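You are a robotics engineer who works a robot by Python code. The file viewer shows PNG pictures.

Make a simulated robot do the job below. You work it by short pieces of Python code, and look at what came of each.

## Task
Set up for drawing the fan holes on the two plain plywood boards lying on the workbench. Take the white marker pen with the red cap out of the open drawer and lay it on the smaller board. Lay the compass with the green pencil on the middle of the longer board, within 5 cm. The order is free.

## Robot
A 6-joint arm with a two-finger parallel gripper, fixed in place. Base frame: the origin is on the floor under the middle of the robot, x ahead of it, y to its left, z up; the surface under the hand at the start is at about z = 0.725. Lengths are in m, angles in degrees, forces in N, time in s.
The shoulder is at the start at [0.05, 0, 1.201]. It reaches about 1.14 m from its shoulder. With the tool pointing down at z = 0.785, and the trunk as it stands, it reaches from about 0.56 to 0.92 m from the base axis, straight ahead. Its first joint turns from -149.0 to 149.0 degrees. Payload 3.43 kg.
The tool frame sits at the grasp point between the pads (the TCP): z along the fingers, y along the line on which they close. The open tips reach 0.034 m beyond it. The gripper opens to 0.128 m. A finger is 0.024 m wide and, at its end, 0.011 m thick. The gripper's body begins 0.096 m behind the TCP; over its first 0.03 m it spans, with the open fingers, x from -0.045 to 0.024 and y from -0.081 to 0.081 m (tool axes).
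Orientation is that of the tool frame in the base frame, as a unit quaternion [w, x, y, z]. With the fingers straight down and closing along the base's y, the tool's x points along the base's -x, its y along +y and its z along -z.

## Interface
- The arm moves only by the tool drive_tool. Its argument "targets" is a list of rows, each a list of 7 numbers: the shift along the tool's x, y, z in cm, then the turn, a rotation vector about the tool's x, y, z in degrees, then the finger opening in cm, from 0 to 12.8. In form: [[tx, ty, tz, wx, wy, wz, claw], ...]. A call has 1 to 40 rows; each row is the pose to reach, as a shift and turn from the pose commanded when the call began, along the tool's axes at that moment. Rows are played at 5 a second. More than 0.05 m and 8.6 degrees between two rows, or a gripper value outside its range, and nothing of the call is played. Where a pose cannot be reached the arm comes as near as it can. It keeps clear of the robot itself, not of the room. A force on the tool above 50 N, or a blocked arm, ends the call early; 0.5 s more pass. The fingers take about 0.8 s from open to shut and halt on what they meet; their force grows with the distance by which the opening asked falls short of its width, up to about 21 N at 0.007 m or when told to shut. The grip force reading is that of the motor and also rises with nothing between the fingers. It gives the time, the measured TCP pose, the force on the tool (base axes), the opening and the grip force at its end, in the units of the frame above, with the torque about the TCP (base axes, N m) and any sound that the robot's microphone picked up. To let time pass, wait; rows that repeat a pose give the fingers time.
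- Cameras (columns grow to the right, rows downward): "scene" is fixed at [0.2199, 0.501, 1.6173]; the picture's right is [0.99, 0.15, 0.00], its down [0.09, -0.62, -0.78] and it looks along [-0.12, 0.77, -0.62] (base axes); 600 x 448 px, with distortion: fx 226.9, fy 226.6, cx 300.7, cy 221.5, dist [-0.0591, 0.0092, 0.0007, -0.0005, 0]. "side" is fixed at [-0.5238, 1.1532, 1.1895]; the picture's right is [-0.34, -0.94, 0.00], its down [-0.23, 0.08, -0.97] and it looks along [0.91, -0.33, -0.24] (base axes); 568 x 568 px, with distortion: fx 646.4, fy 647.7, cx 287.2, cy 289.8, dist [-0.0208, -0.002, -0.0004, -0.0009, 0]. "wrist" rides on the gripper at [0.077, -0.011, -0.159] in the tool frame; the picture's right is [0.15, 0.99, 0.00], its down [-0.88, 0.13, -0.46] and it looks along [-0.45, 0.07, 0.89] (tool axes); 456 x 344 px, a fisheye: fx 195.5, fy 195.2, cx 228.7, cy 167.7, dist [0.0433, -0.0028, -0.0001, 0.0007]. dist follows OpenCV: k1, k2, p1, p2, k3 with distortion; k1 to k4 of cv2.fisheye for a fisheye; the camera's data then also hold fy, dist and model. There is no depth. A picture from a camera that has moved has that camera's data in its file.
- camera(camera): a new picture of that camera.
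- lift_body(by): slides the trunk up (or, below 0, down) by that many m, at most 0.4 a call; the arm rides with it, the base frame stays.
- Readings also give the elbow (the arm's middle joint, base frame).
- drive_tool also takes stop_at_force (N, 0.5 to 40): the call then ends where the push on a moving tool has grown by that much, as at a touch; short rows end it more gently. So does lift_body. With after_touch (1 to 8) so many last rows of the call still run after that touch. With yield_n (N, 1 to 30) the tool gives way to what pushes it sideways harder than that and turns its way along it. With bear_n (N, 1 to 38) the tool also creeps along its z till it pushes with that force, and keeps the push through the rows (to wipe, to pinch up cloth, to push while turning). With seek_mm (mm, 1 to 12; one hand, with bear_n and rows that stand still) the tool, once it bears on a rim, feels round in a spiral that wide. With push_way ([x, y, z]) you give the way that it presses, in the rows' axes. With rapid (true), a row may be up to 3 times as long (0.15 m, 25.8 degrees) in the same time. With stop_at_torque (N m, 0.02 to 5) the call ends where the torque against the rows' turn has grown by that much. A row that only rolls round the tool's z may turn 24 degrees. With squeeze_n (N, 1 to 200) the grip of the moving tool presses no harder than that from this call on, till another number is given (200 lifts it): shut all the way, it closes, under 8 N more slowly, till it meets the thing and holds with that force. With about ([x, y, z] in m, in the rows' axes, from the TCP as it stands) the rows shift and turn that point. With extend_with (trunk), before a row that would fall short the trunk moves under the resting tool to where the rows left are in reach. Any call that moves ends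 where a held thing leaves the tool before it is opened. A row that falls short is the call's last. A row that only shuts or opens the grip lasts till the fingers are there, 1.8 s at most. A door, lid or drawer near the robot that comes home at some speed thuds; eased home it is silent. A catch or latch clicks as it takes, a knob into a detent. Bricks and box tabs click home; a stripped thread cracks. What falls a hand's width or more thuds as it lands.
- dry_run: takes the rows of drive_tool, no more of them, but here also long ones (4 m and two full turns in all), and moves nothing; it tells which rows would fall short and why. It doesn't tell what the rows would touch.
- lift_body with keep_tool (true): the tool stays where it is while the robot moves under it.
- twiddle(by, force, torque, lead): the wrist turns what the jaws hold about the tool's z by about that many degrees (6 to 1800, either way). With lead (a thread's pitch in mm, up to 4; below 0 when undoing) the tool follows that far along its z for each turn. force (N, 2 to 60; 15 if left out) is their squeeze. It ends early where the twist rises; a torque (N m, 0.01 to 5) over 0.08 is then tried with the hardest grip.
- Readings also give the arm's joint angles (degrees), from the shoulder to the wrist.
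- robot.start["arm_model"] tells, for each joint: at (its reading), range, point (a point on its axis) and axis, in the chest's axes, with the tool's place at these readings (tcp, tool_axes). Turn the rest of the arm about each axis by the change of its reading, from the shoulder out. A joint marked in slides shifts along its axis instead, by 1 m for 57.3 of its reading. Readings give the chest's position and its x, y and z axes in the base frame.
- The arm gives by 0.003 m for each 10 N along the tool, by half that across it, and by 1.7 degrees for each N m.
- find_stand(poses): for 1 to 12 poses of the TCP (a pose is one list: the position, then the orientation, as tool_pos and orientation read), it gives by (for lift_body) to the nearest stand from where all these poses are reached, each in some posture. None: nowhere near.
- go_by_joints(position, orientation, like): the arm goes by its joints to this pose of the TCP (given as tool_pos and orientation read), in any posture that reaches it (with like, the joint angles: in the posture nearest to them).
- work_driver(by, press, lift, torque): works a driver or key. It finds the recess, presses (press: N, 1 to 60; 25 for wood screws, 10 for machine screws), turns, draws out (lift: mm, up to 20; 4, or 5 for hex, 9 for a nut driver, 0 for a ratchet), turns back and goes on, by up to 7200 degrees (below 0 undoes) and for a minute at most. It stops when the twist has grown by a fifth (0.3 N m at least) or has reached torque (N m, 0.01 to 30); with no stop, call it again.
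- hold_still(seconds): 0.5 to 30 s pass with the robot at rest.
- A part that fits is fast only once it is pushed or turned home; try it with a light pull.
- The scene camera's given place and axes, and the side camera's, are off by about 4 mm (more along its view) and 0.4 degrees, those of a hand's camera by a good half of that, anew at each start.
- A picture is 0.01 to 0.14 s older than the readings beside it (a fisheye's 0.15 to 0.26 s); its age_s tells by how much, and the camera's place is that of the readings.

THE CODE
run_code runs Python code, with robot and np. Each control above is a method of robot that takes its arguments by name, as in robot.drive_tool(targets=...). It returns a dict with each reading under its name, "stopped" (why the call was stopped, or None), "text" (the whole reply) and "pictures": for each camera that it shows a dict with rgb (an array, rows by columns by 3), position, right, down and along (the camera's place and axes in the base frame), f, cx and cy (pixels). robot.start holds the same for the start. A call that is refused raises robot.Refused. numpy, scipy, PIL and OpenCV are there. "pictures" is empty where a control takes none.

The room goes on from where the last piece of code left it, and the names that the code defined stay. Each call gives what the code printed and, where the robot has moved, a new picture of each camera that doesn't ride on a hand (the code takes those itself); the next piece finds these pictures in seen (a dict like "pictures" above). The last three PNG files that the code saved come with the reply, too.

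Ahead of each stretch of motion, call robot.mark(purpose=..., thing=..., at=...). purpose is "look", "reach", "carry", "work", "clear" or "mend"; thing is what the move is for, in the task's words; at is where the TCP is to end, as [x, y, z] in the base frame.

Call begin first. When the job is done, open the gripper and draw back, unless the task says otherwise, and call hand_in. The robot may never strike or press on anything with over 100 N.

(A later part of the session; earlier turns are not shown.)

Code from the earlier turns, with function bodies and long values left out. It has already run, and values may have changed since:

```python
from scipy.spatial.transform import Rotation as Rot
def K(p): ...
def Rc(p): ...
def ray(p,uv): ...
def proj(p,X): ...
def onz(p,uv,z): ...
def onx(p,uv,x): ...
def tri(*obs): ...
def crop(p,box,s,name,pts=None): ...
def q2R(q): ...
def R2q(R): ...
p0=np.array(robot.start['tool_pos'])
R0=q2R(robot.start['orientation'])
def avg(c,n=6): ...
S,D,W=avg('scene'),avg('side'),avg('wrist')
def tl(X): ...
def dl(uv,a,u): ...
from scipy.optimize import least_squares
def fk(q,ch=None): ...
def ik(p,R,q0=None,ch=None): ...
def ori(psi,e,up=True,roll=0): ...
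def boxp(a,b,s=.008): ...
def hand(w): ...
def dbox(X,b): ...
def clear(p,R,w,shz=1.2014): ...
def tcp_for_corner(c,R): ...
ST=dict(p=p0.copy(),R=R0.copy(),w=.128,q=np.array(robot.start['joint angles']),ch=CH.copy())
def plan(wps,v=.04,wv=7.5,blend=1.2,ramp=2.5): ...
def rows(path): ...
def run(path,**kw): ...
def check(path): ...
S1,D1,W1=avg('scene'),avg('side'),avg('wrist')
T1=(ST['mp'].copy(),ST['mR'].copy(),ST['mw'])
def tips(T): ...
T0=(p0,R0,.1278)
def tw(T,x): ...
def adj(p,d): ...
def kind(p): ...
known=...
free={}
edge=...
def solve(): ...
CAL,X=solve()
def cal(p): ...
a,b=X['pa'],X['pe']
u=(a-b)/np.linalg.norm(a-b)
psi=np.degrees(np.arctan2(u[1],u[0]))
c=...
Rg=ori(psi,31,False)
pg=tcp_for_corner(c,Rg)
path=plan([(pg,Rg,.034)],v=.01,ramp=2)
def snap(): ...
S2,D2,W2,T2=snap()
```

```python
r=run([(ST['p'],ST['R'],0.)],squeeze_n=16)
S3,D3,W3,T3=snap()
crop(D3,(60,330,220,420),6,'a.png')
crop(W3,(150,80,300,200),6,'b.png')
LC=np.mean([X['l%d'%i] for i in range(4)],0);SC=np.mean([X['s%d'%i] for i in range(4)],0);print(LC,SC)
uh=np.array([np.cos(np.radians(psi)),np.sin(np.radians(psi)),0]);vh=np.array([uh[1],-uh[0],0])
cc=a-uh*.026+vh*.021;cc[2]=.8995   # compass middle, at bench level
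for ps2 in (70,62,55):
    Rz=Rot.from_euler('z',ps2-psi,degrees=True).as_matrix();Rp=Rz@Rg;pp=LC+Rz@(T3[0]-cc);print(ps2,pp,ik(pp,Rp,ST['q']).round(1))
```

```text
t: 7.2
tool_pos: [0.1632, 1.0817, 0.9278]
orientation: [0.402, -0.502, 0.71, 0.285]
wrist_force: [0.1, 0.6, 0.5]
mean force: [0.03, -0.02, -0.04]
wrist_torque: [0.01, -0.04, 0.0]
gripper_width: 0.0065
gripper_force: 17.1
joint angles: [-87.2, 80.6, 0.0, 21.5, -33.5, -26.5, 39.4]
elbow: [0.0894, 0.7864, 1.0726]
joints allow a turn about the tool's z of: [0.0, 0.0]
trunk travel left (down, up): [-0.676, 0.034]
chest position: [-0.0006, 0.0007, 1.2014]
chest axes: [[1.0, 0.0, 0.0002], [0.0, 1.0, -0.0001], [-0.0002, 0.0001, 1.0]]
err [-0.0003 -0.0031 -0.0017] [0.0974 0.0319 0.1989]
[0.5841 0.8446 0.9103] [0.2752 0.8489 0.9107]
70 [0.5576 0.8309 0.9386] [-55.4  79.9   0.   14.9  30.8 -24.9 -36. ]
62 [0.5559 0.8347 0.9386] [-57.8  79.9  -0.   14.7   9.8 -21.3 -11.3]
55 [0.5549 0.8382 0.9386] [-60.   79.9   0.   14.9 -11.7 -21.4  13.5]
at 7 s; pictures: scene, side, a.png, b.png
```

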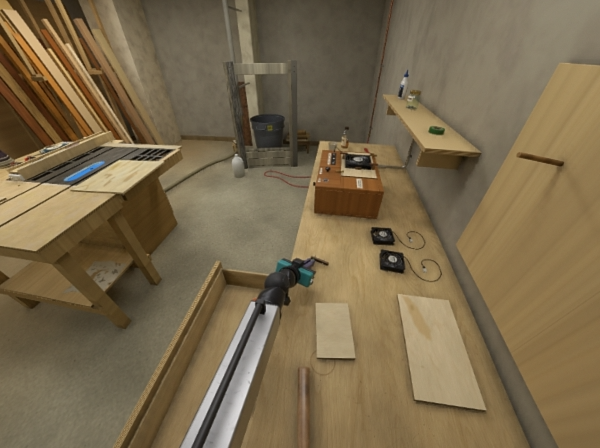

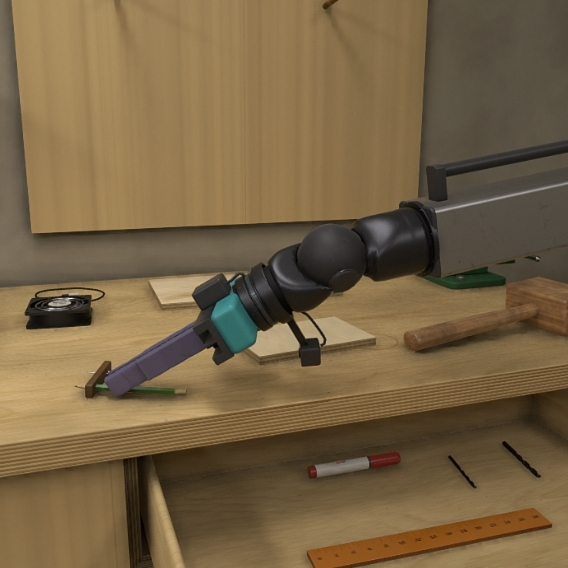

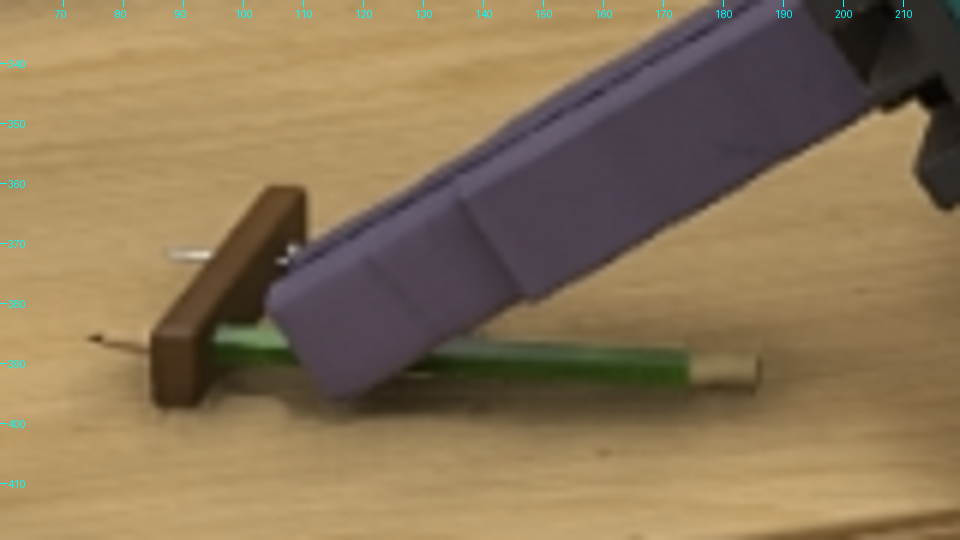

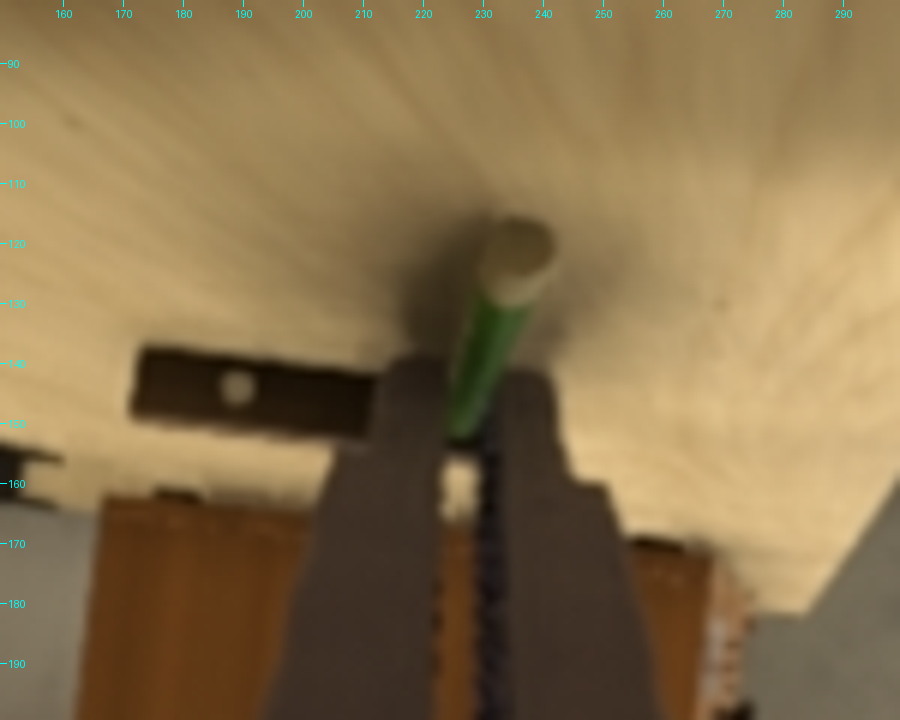

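```python
Rz=Rot.from_euler('z',53-psi,degrees=True).as_matrix();Rp=Rz@Rg;pp=LC+Rz@(T3[0]-cc)
d=pp-ST['p'];d[2]=0
path=plan([(ST['p']+[0,0,.03],Rg,0,.5),(ST['p']+d*.12+[0,0,.065],Rg,0),(pp-d*.12+[0,0,.05],Rp,0),(pp+[0,0,.012],Rp,0,.6)],v=.036)
t=robot.dry_run(targets=rows(path))['text'];print(t,len(path));assert 'every row' in t
robot.mark(purpose='carry',thing='compass with the green pencil',at=pp.tolist())
r=run(path)
S4,D4,W4,T4=snap();print(tips(T4))
crop(D4,(140,220,360,320),6,'a.png')
crop(W4,(60,20,400,220),4,'b.png',proj(W4,[X['l%d'%i] for i in range(2)]+[LC]))
```

```text
every row is in reach 19
t: 9.4
tool_pos: [0.3382, 0.972, 0.9929]
orientation: [0.417, -0.456, 0.743, 0.258]
wrist_force: [0.2, -0.1, -0.6]
wrist_torque: [0.0, -0.01, 0.01]
gripper_width: 0.0002
gripper_force: 0.0
joint angles: [-76.2, 84.3, 0.0, 16.8, -23.8, -28.2, 28.2]
elbow: [0.22, 0.6866, 1.1316]
joints allow a turn about the tool's z of: [140.0, -200.0]
trunk travel left (down, up): [-0.676, 0.034]
chest position: [-0.0004, 0.0005, 1.2014]
chest axes: [[1.0, 0.0, -0.0001], [0.0, 1.0, 0.0001], [0.0001, -0.0001, 1.0]]
stopped in row 10: the held thing left the tool; the commanded pose is now the measured one
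err [-0.2165  0.1328  0.0423] [-0.1494  0.3014 10.177 ]
[[0.3542 1.0035 0.9855]
 [0.354  1.0035 0.9855]
 [0.3485 0.9924 0.965 ]
 [0.3483 0.9925 0.965 ]]
at 9 s; pictures: scene, side, a.png, b.png
```

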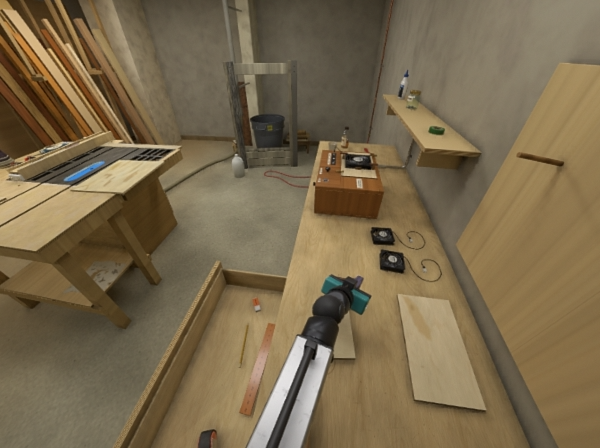

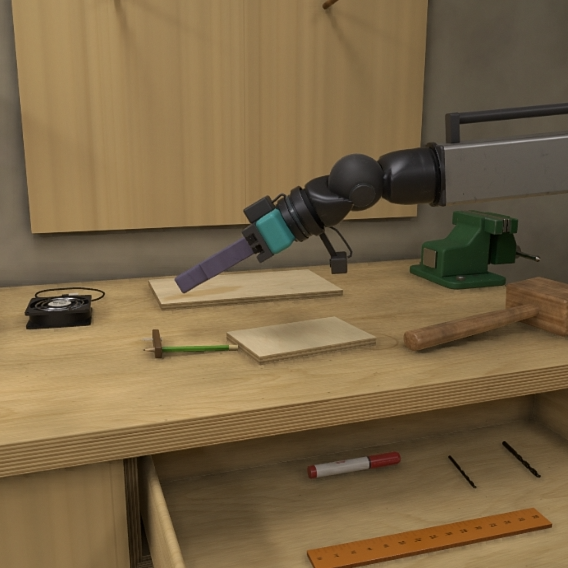

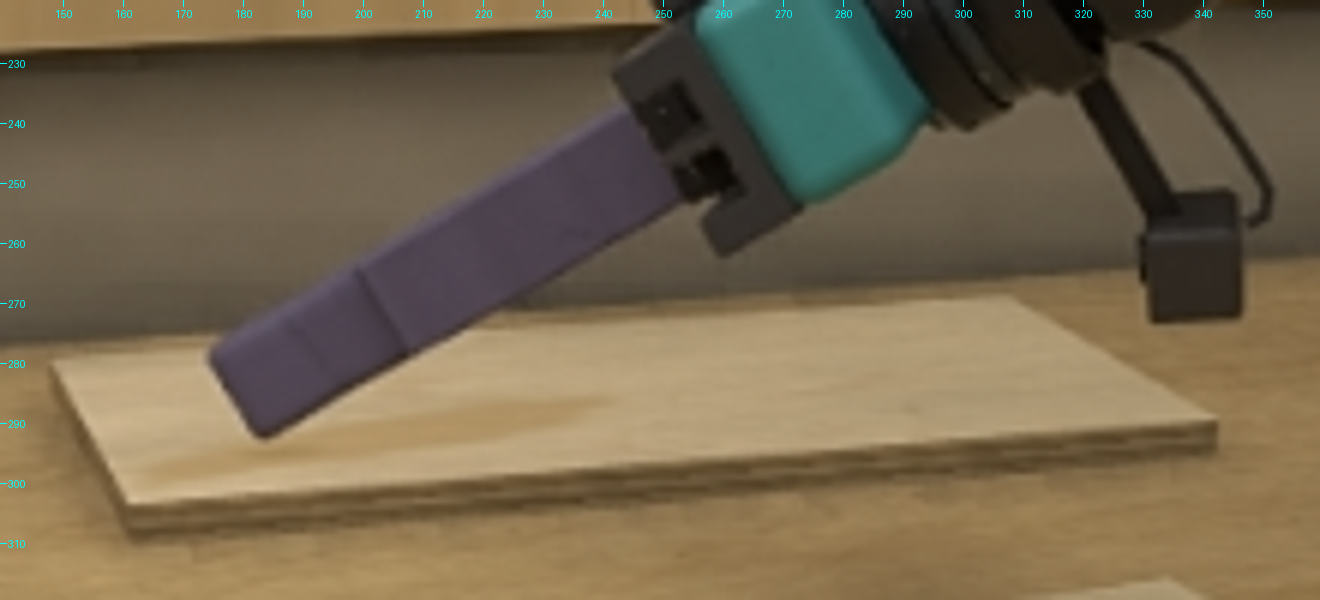

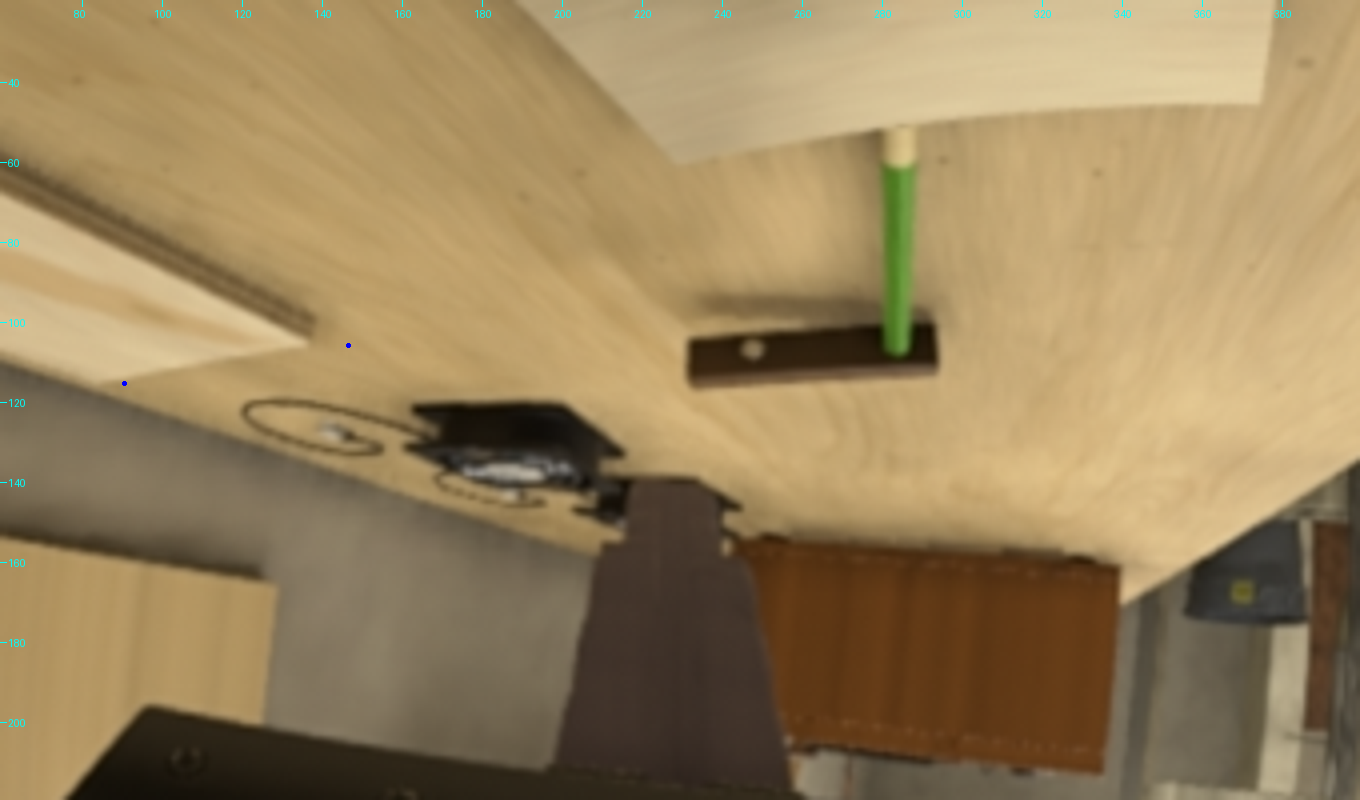

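```python
S4,D4,W4,T4=snap()
print(robot.camera(camera='wrist')['text'],W4['position'],W4['age_s'])
crop(D4,(120,290,280,380),8,'a.png')
crop(W4,(60,20,400,220),4,'b.png',proj(W4,[X['l%d'%i] for i in range(2)]+[X['s0'],X['s1']]))
```

```text
taken [0.2684 0.81   1.0101] 0.231
at 9 s; pictures: a.png, b.png
```

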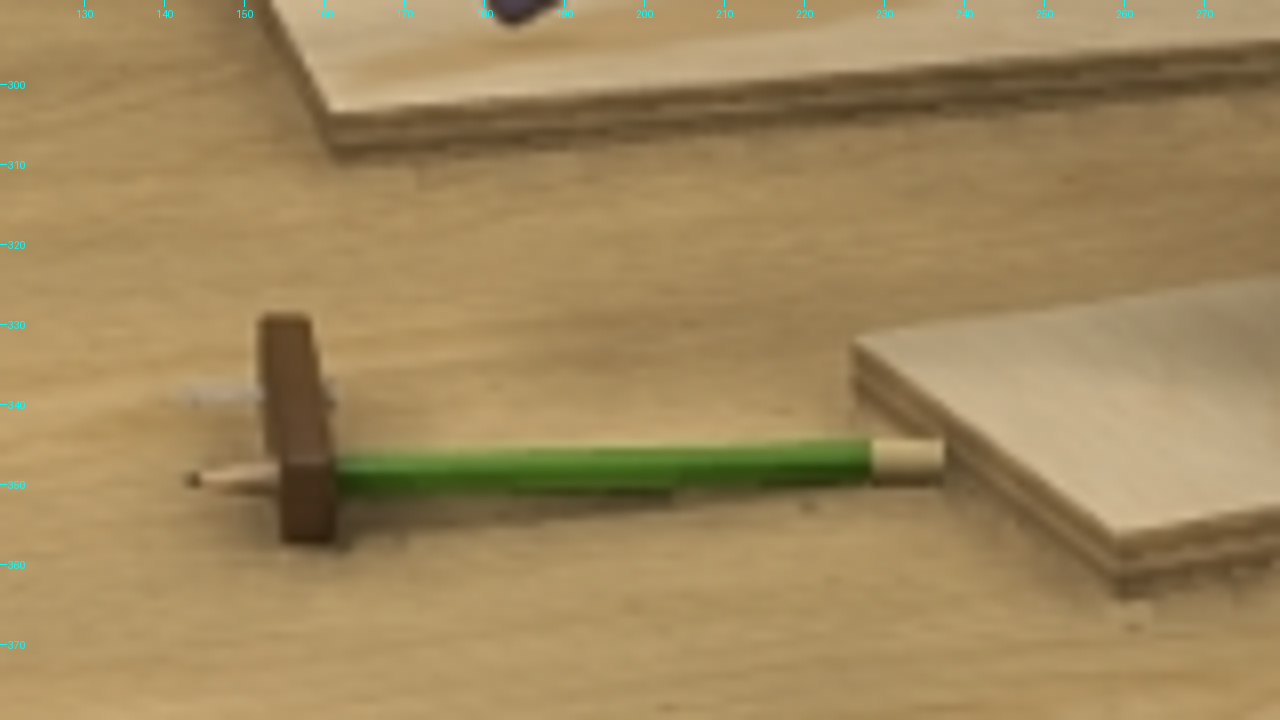

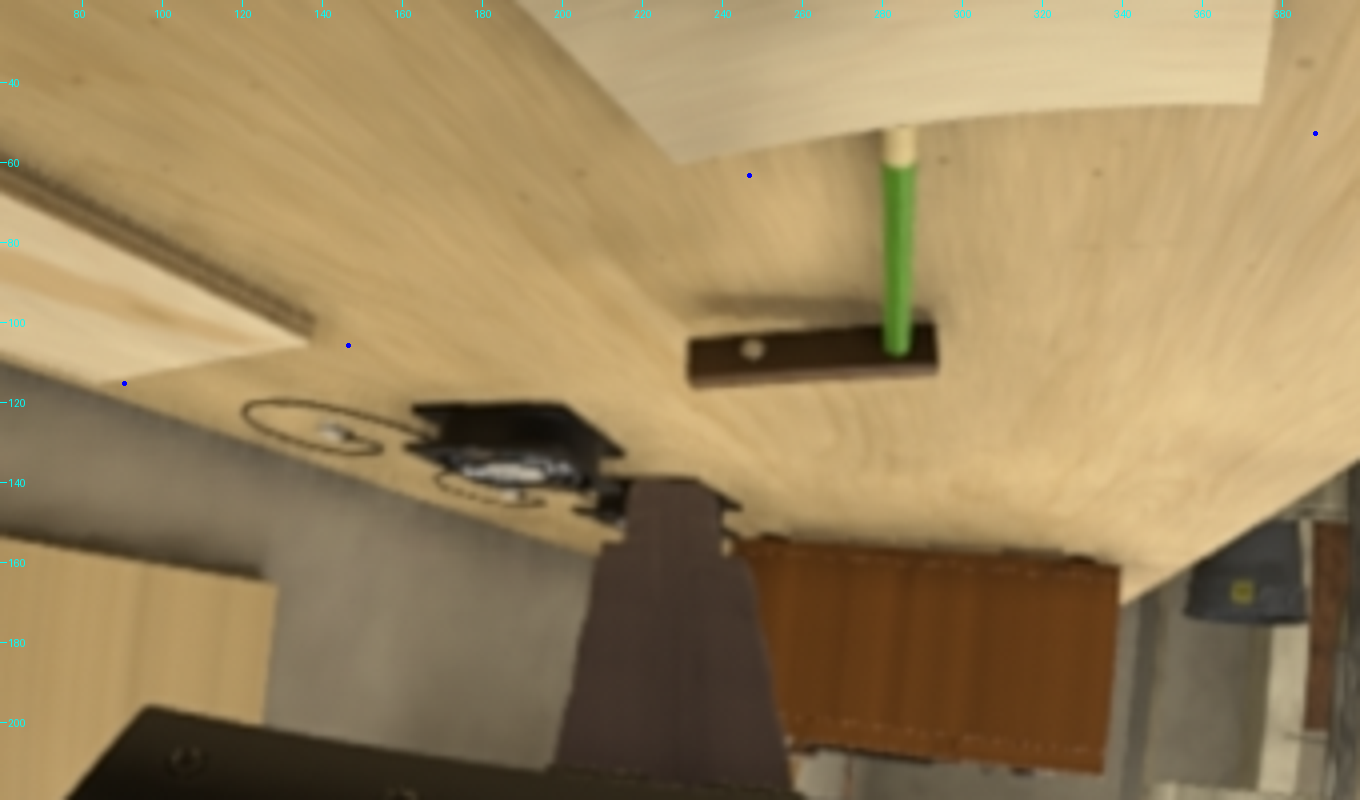

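```python
r=robot.hold_still(seconds=.5);print(r['text'])
ST['mp']=np.array(r['tool_pos']);ST['mR']=q2R(r['orientation'])
S4,D4,W4,T4=snap()
crop(D4,(120,290,280,380),8,'a.png')
crop(W4,(200,30,400,150),6,'b.png',proj(W4,[X['s0'],X['s1']]))
```

```text
t: 9.9
tool_pos: [0.3379, 0.9723, 0.9927]
orientation: [0.418, -0.455, 0.742, 0.258]
wrist_force: [-0.1, -0.3, 0.0]
mean force: [-0.26, -0.04, -0.03]
wrist_torque: [-0.02, 0.0, 0.01]
gripper_width: 0.0002
gripper_force: 0.1
joint angles: [-76.2, 84.3, 0.0, 16.8, -24.1, -28.3, 28.5]
elbow: [0.2185, 0.6856, 1.1293]
trunk travel left (down, up): [-0.676, 0.034]
chest position: [-0.0007, 0.0008, 1.2014]
chest axes: [[1.0, 0.0, 0.0002], [0.0, 1.0, -0.0001], [-0.0002, 0.0001, 1.0]]
at 10 s; pictures: scene, side, a.png, b.png
```

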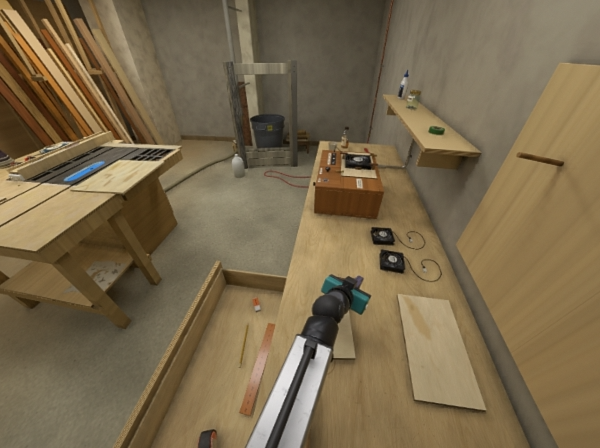

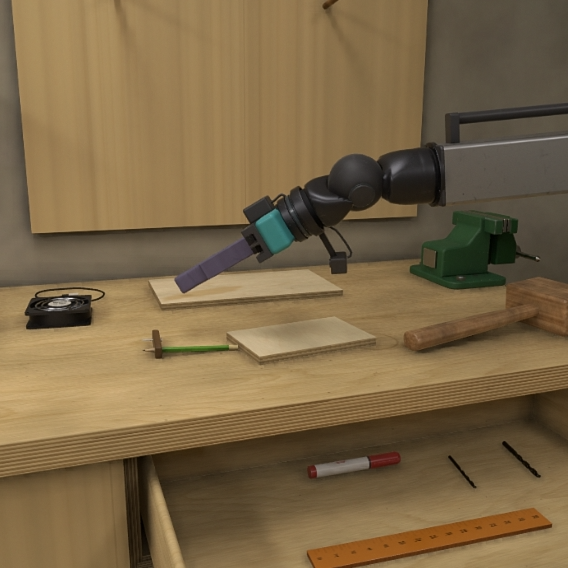

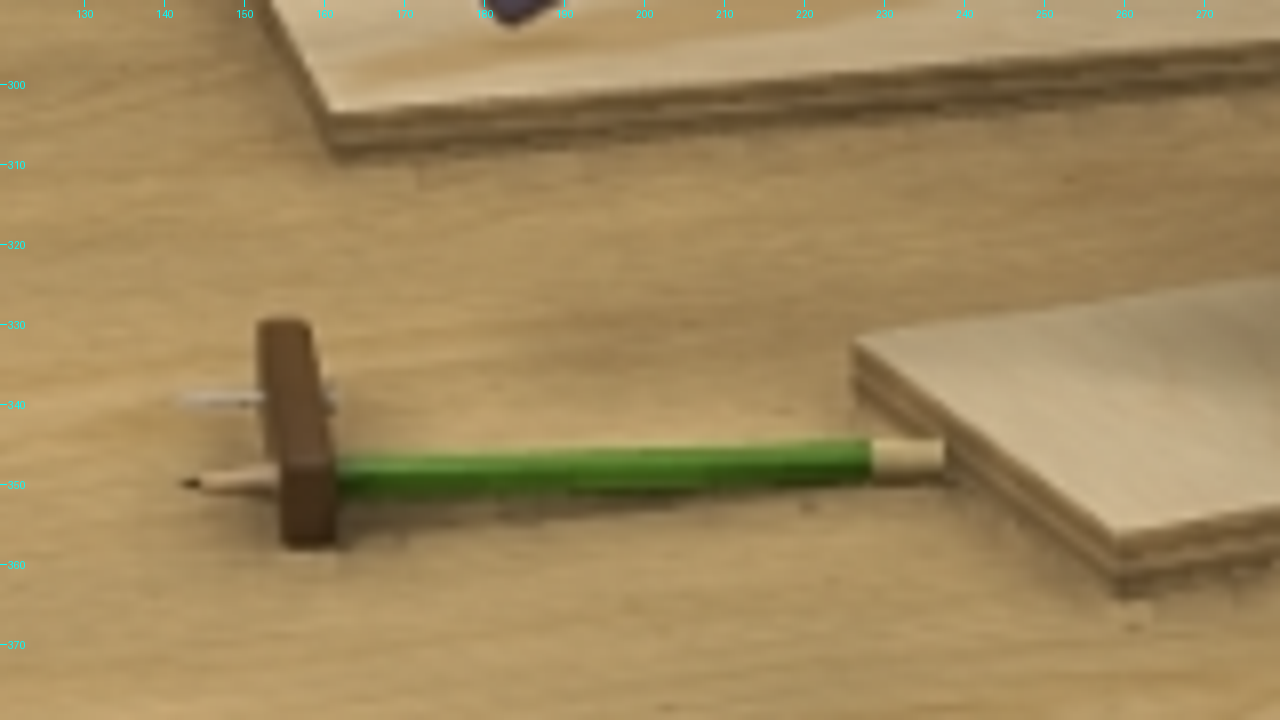

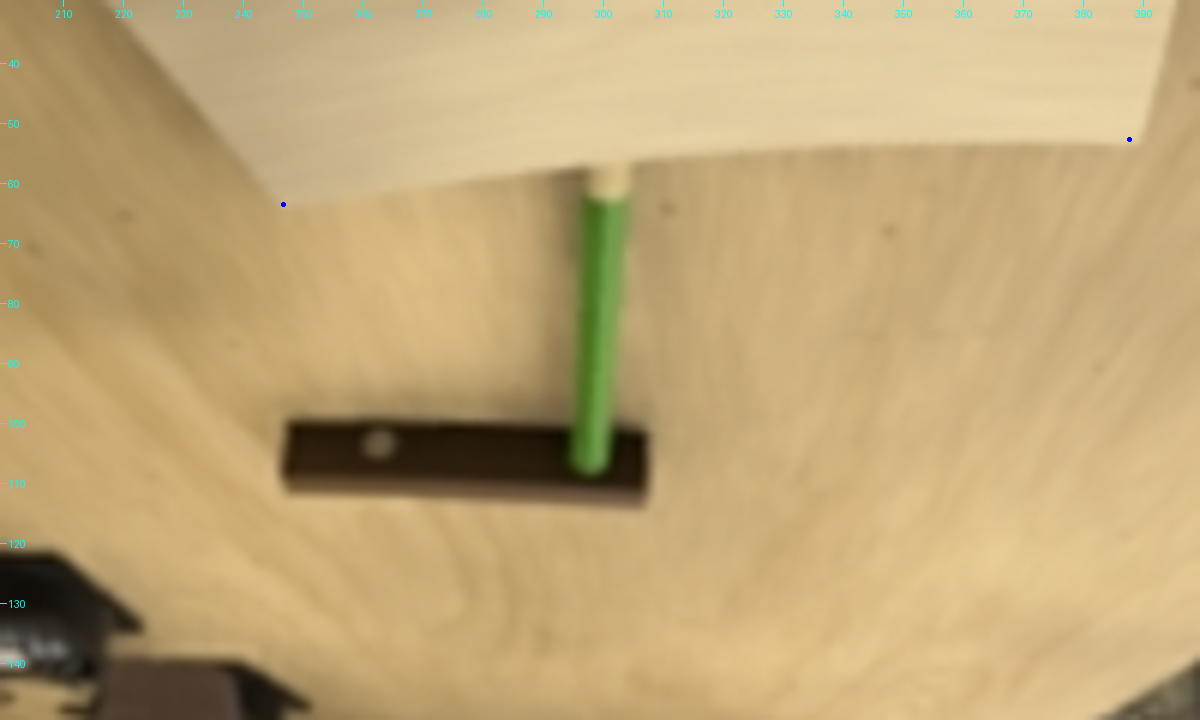

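```python
for k,(d_,w_) in dict(t0=((161,347),(307.3,111.5)),t1=((158,329.7),(246.5,108.5)),b0=((161.3,357.8),(307.7,101)),f0=((154.5,347.3),(306.7,114)),f1=((151.7,329.7),(247,111.5)),pa=((161.5,349),(297.8,105.5)),pb=((228.5,347),(300.5,59.5))).items():
    t=tri((D4,d_),(W4,w_));print(k,t);X['n'+k]=t[0]
v=(X['nt1']+X['nf1']-X['nt0']-X['nf0'])/2;bc=(X['nt1']+X['nf1']+X['nt0']+X['nf0'])/4;u=X['npa']-X['npb']
print(np.linalg.norm(v),np.degrees(np.arctan2(v[1],v[0]))+90,np.degrees(np.arctan2(u[1],u[0])),bc)
psi=np.degrees(np.arctan2(u[1],u[0]))
for e in (36,40,45):
    Rg=ori(psi,e,False);pg=tcp_for_corner([bc[0],bc[1]+.002,.901],Rg);print(e,pg,ik(pg,Rg,ST['q']).round(1))
```

```text
t0 (array([0.2715, 1.0409, 0.9148]), [np.float64(0.0004), np.float64(0.0004)])
t1 (array([0.3477, 1.0333, 0.9143]), [np.float64(0.0003), np.float64(0.0003)])
b0 (array([0.2712, 1.0412, 0.9003]), [np.float64(0.0004), np.float64(0.0004)])
f0 (array([0.2723, 1.049 , 0.9149]), [np.float64(0.0005), np.float64(0.0005)])
f1 (array([0.3496, 1.0418, 0.9148]), [np.float64(0.0001), np.float64(0.0001)])
pa (array([0.2833, 1.0387, 0.9079]), [np.float64(0.0004), np.float64(0.0004)])
pb (array([0.2751, 0.9511, 0.9039]), [np.float64(0.0002), np.float64(0.0002)])
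0.07710650102293581 84.4927398502395 84.65227960091467 [0.3103 1.0412 0.9147]
36 [0.3084 1.0229 0.9307] [-73.8  81.6   0.   19.9  18.2 -29.4 -22.4]
40 [0.3086 1.025  0.932 ] [-73.9  82.7   0.   20.5  14.7 -34.1 -19.3]
45 [0.3088 1.0278 0.9335] [-74.1  84.    0.   21.4  11.6 -40.  -16.4]
at 10 s; pictures: none, as the robot has not moved
```

```python
Rg=ori(psi,42,False);pg=tcp_for_corner([bc[0],bc[1]+.002,.902],Rg)
path=plan([(pg+[0,-.004,.04],Rg,.102,.8),(pg,Rg,.102,.3)],v=.025,wv=5,ramp=2);check(path)
robot.mark(purpose='mend',thing='compass with the green pencil',at=pg.tolist())
r=run(path)
S5,D5,W5,T5=snap();print(tips(T5))
crop(D5,(120,290,280,380),8,'a.png',proj(D5,tips(T5)))
crop(W5,(150,60,310,190),6,'b.png',proj(W5,tips(T5)))
```

```text
[0.337 0.974 0.992] 0.004 [-76.   84.3   0.   16.8 -21.8 -28.3  25.8] [(0.079, 'f', 'top'), (0.081, 'cam', 'top')]
[0.334 0.98  0.99 ] 0.016 [-75.7  84.5   0.   17.1 -16.2 -28.8  19.2] [(0.077, 'f', 'top'), (0.083, 'cam', 'top')]
[0.329 0.988 0.987] 0.032 [-75.3  84.8  -0.   17.6  -9.2 -29.9  10.8] [(0.074, 'f', 'top'), (0.085, 'cam', 'top')]
[0.324 0.996 0.984] 0.048 [-75.   85.1  -0.   18.2  -2.9 -31.5   3.1] [(0.071, 'f', 'top'), (0.087, 'cam', 'top')]
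[0.319 1.004 0.981] 0.065 [-74.6  85.3   0.   18.8   2.6 -33.4  -3.8] [(0.068, 'f', 'top'), (0.09, 'cam', 'top')]
[0.315 1.012 0.978] 0.081 [-74.3  85.6   0.   19.5   7.4 -35.7 -10. ] [(0.065, 'f', 'top'), (0.092, 'cam', 'top')]
[0.311 1.019 0.974] 0.095 [-74.1  85.7   0.   20.1  11.  -37.8 -14.9] [(0.062, 'f', 'top'), (0.093, 'cam', 'top')]
[0.309 1.022 0.969] 0.101 [-74.   85.5   0.   20.4  12.6 -38.6 -17. ] [(0.057, 'f', 'top'), (0.09, 'cam', 'top')]
[0.309 1.023 0.962] 0.102 [-74.   85.1  -0.   20.5  12.8 -38.3 -17.3] [(0.05, 'f', 'top'), (0.083, 'cam', 'top')]
[0.309 1.024 0.955] 0.102 [-74.   84.6  -0.   20.6  13.  -37.8 -17.5] [(0.043, 'f', 'top'), (0.076, 'cam', 'top')]
[0.309 1.025 0.948] 0.102 [-74.   84.2  -0.   20.7  13.1 -37.4 -17.6] [(0.036, 'f', 'top'), (0.069, 'cam', 'top')]
[0.309 1.025 0.941] 0.102 [-74.   83.7   0.   20.7  13.2 -37.  -17.8] [(0.029, 'f', 'top'), (0.062, 'cam', 'top')]
[0.309 1.026 0.935] 0.102 [-74.   83.4  -0.   20.8  13.3 -36.6 -17.9] [(0.024, 'f', 'top'), (0.057, 'cam', 'top')]
[0.309 1.026 0.934] 0.102 [-74.   83.3   0.   20.8  13.3 -36.5 -17.9] [(0.022, 'f', 'top'), (0.055, 'cam', 'top')]
every row is in reach
t: 12.9
tool_pos: [0.3064, 1.0275, 0.9344]
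orientation: [0.302, -0.615, 0.675, 0.273]
wrist_force: [-0.8, -0.1, 0.5]
wrist_torque: [-0.02, 0.0, 0.0]
gripper_width: 0.1018
gripper_force: 0.0
joint angles: [-74.1, 83.3, 0.0, 20.9, 13.1, -36.3, -17.7]
elbow: [0.2655, 0.7515, 1.1133]
joints allow a turn about the tool's z of: [190.0, -150.0]
trunk travel left (down, up): [-0.676, 0.034]
chest position: [-0.0006, 0.0008, 1.2014]
chest axes: [[1.0, 0.0, 0.0001], [0.0, 1.0, -0.0001], [-0.0001, 0.0001, 1.0]]
err [-0.0023  0.0014  0.0007] [ 0.0405 -0.1714 -0.0526]
[[0.3602 1.0559 0.9207]
 [0.2589 1.0654 0.9205]
 [0.3588 1.0399 0.9029]
 [0.2574 1.0495 0.9026]]
at 13 s; pictures: scene, side, a.png, b.png
```

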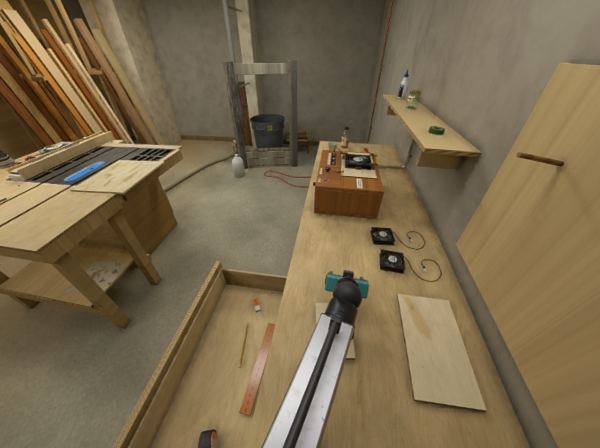

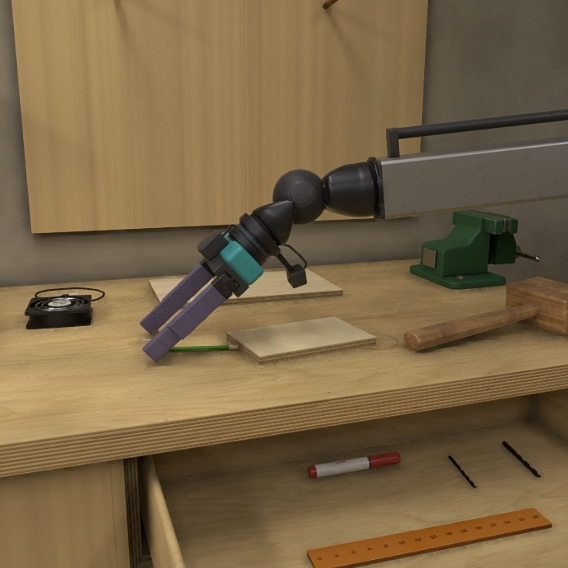

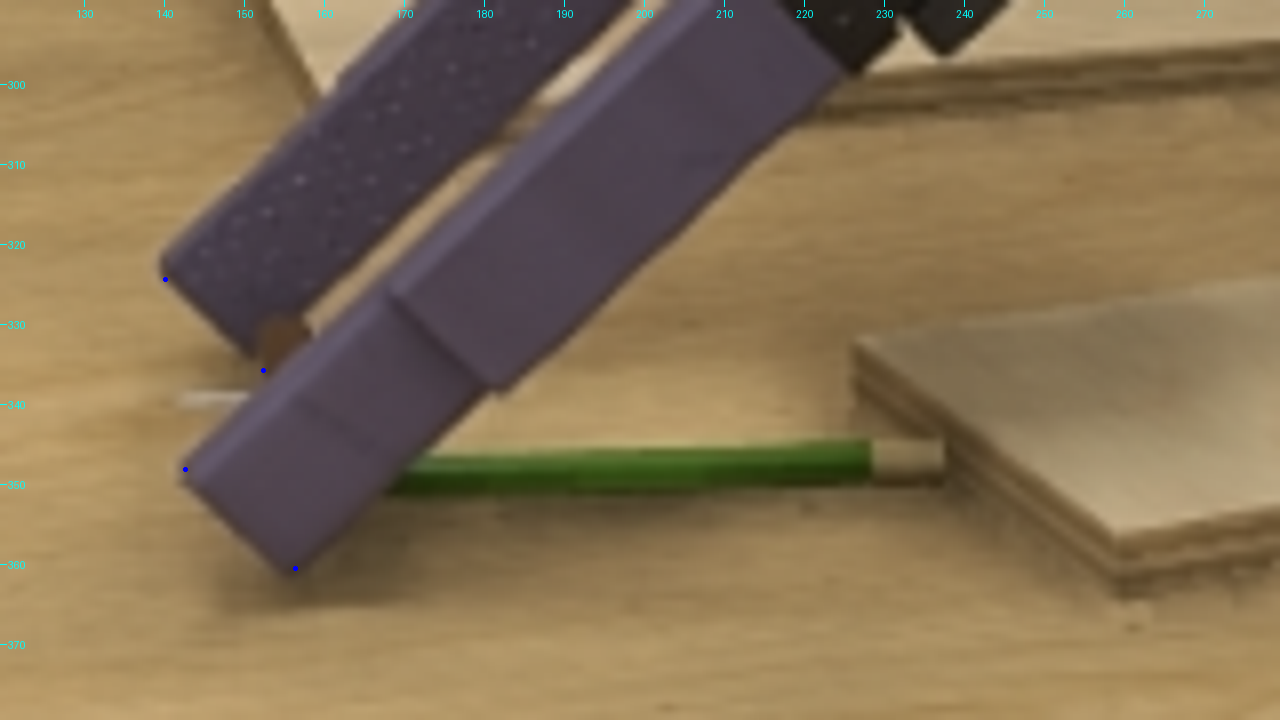

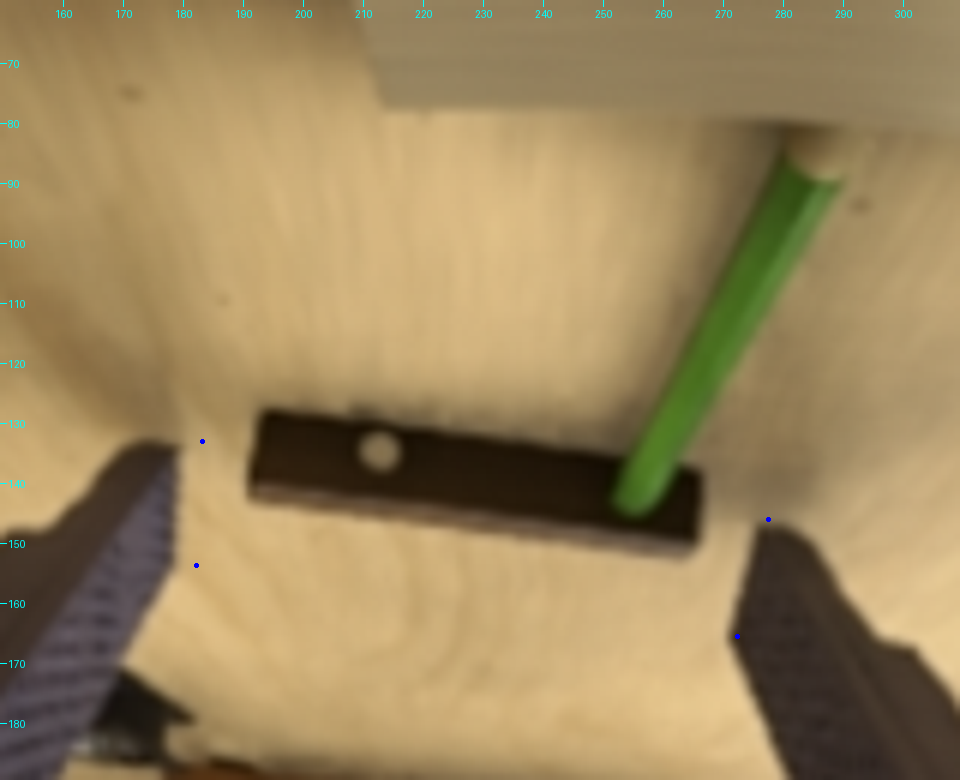

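```python
pg2=pg+[0,-.003,-.0018]
r=run([(pg2,Rg,.096),(pg2,Rg,0.)],squeeze_n=18)
S5,D5,W5,T5=snap();print(tips(T5))
crop(D5,(120,290,280,380),6,'a.png',proj(D5,tips(T5)))
crop(W5,(150,60,310,190),6,'b.png',proj(W5,tips(T5)))
```

```text
t: 14.0
tool_pos: [0.307, 1.0253, 0.9333]
orientation: [0.302, -0.615, 0.675, 0.273]
wrist_force: [0.2, -0.2, 0.0]
wrist_torque: [-0.04, 0.01, 0.0]
gripper_width: 0.0772
gripper_force: 11.1
joint angles: [-74.1, 83.2, 0.0, 20.8, 13.2, -36.2, -17.8]
elbow: [0.263, 0.7475, 1.1097]
joints allow a turn about the tool's z of: [190.0, -150.0]
trunk travel left (down, up): [-0.676, 0.034]
chest position: [-0.0006, 0.0007, 1.2014]
chest axes: [[1.0, 0.0, 0.0002], [0.0, 1.0, -0.0001], [-0.0002, 0.0001, 1.0]]
err [-0.0017  0.0022  0.0014] [ 0.0405 -0.1714 -0.0526]
[[0.3486 1.0548 0.9196]
 [0.2717 1.0621 0.9194]
 [0.3471 1.0389 0.9018]
 [0.2703 1.0461 0.9015]]
at 14 s; pictures: scene, side, a.png, b.png
```

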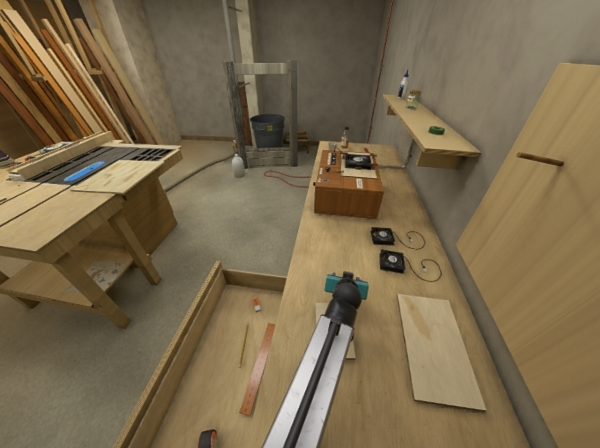

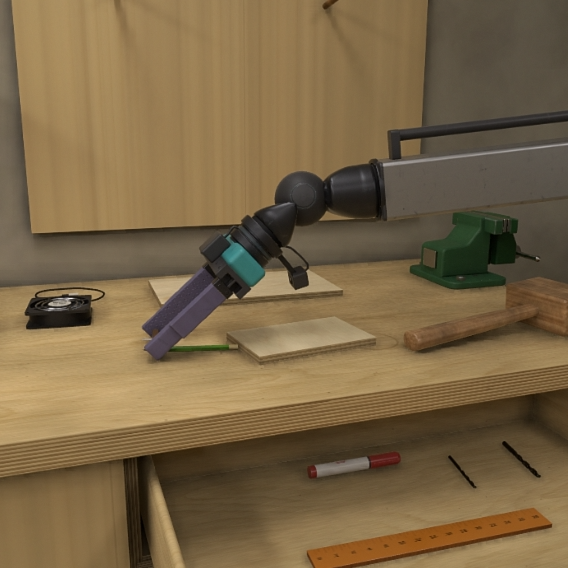

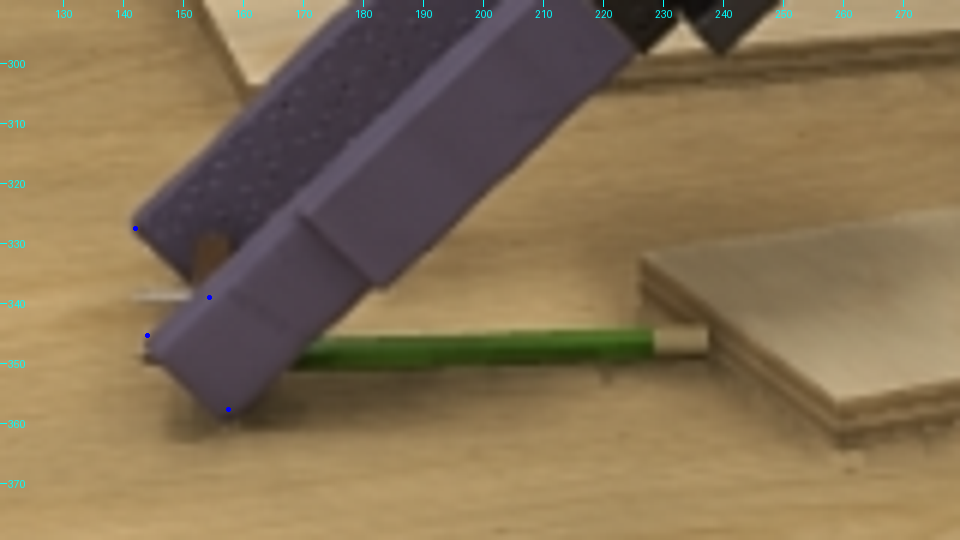

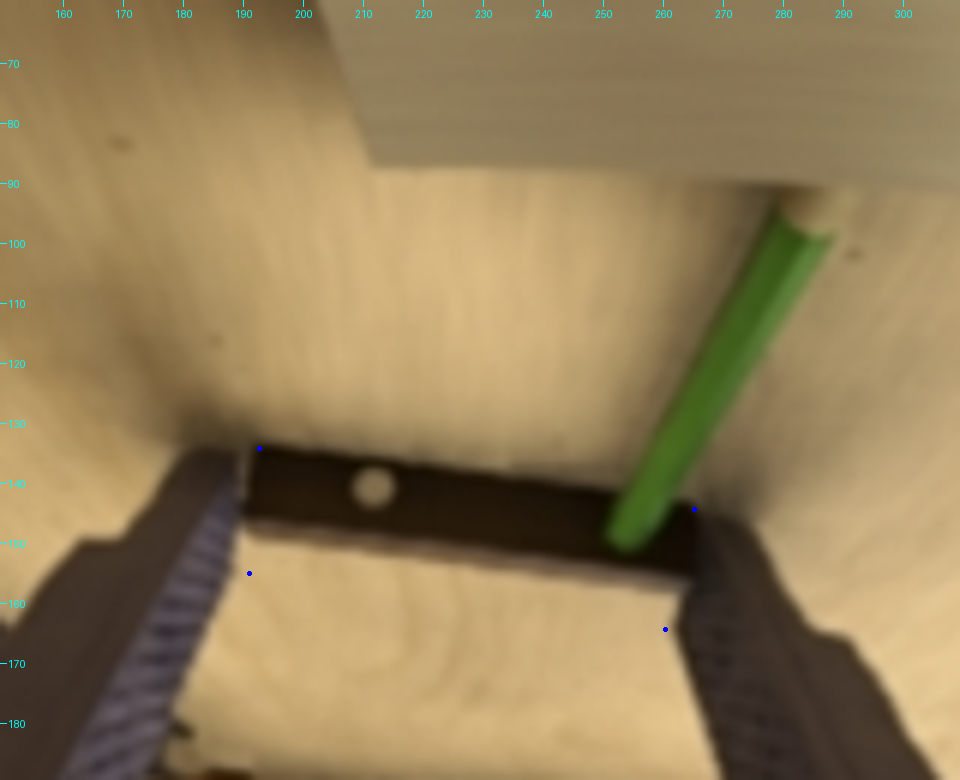

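```python
uh=np.array([np.cos(np.radians(psi)),np.sin(np.radians(psi)),0]);vh=np.array([uh[1],-uh[0],0])
cc=X['npa']-uh*.026+vh*.021;cc[2]=.8998
Rz=Rot.from_euler('z',62-psi,degrees=True).as_matrix();Rp=Rz@Rg;pp=LC+Rz@(T5[0]-cc)
d=pp-ST['p'];d[2]=0
path=plan([(ST['p']+[0,.004,.022],Rg,0,.35),(ST['p']+d*.12+[0,0,.04],Rg,0),(pp-d*.12+[0,0,.035],Rp,0),(pp+[0,0,.01],Rp,0,.6)],v=.028)
t=robot.dry_run(targets=rows(path))['text'];print(t,len(path),pp);assert 'every row' in t
robot.mark(purpose='carry',thing='compass with the green pencil',at=pp.tolist())
r=run(path)
S6,D6,W6,T6=snap();print(tips(T6))
crop(D6,(140,220,360,320),6,'a.png')
crop(W6,(60,20,400,220),4,'b.png',proj(W6,[X['l%d'%i] for i in range(2)]+[LC]))
```

```text
every row is in reach 19 [0.5945 0.8559 0.9438]
t: 18.4
tool_pos: [0.5942, 0.8572, 0.9526]
orientation: [0.348, -0.469, 0.784, 0.209]
wrist_force: [-0.4, 0.1, 0.3]
wrist_torque: [0.0, 0.03, -0.01]
gripper_width: 0.0772
gripper_force: 15.9
joint angles: [-56.6, 84.3, 0.0, 18.2, 6.6, -36.6, -8.6]
elbow: [0.4565, 0.6146, 1.1284]
joints allow a turn about the tool's z of: [180.0, -160.0]
trunk travel left (down, up): [-0.676, 0.034]
chest position: [-0.0005, 0.0007, 1.2014]
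chest axes: [[1.0, 0.0, 0.0001], [0.0, 1.0, -0.0001], [-0.0001, 0.0001, 1.0]]
err [-0.0003  0.0013 -0.0012] [-0.0403  0.1052 -0.1902]
[[0.6439 0.8683 0.9387]
 [0.5759 0.9048 0.9388]
 [0.6363 0.8541 0.9209]
 [0.5683 0.8906 0.921 ]]
at 18 s; pictures: scene, side, a.png, b.png
```

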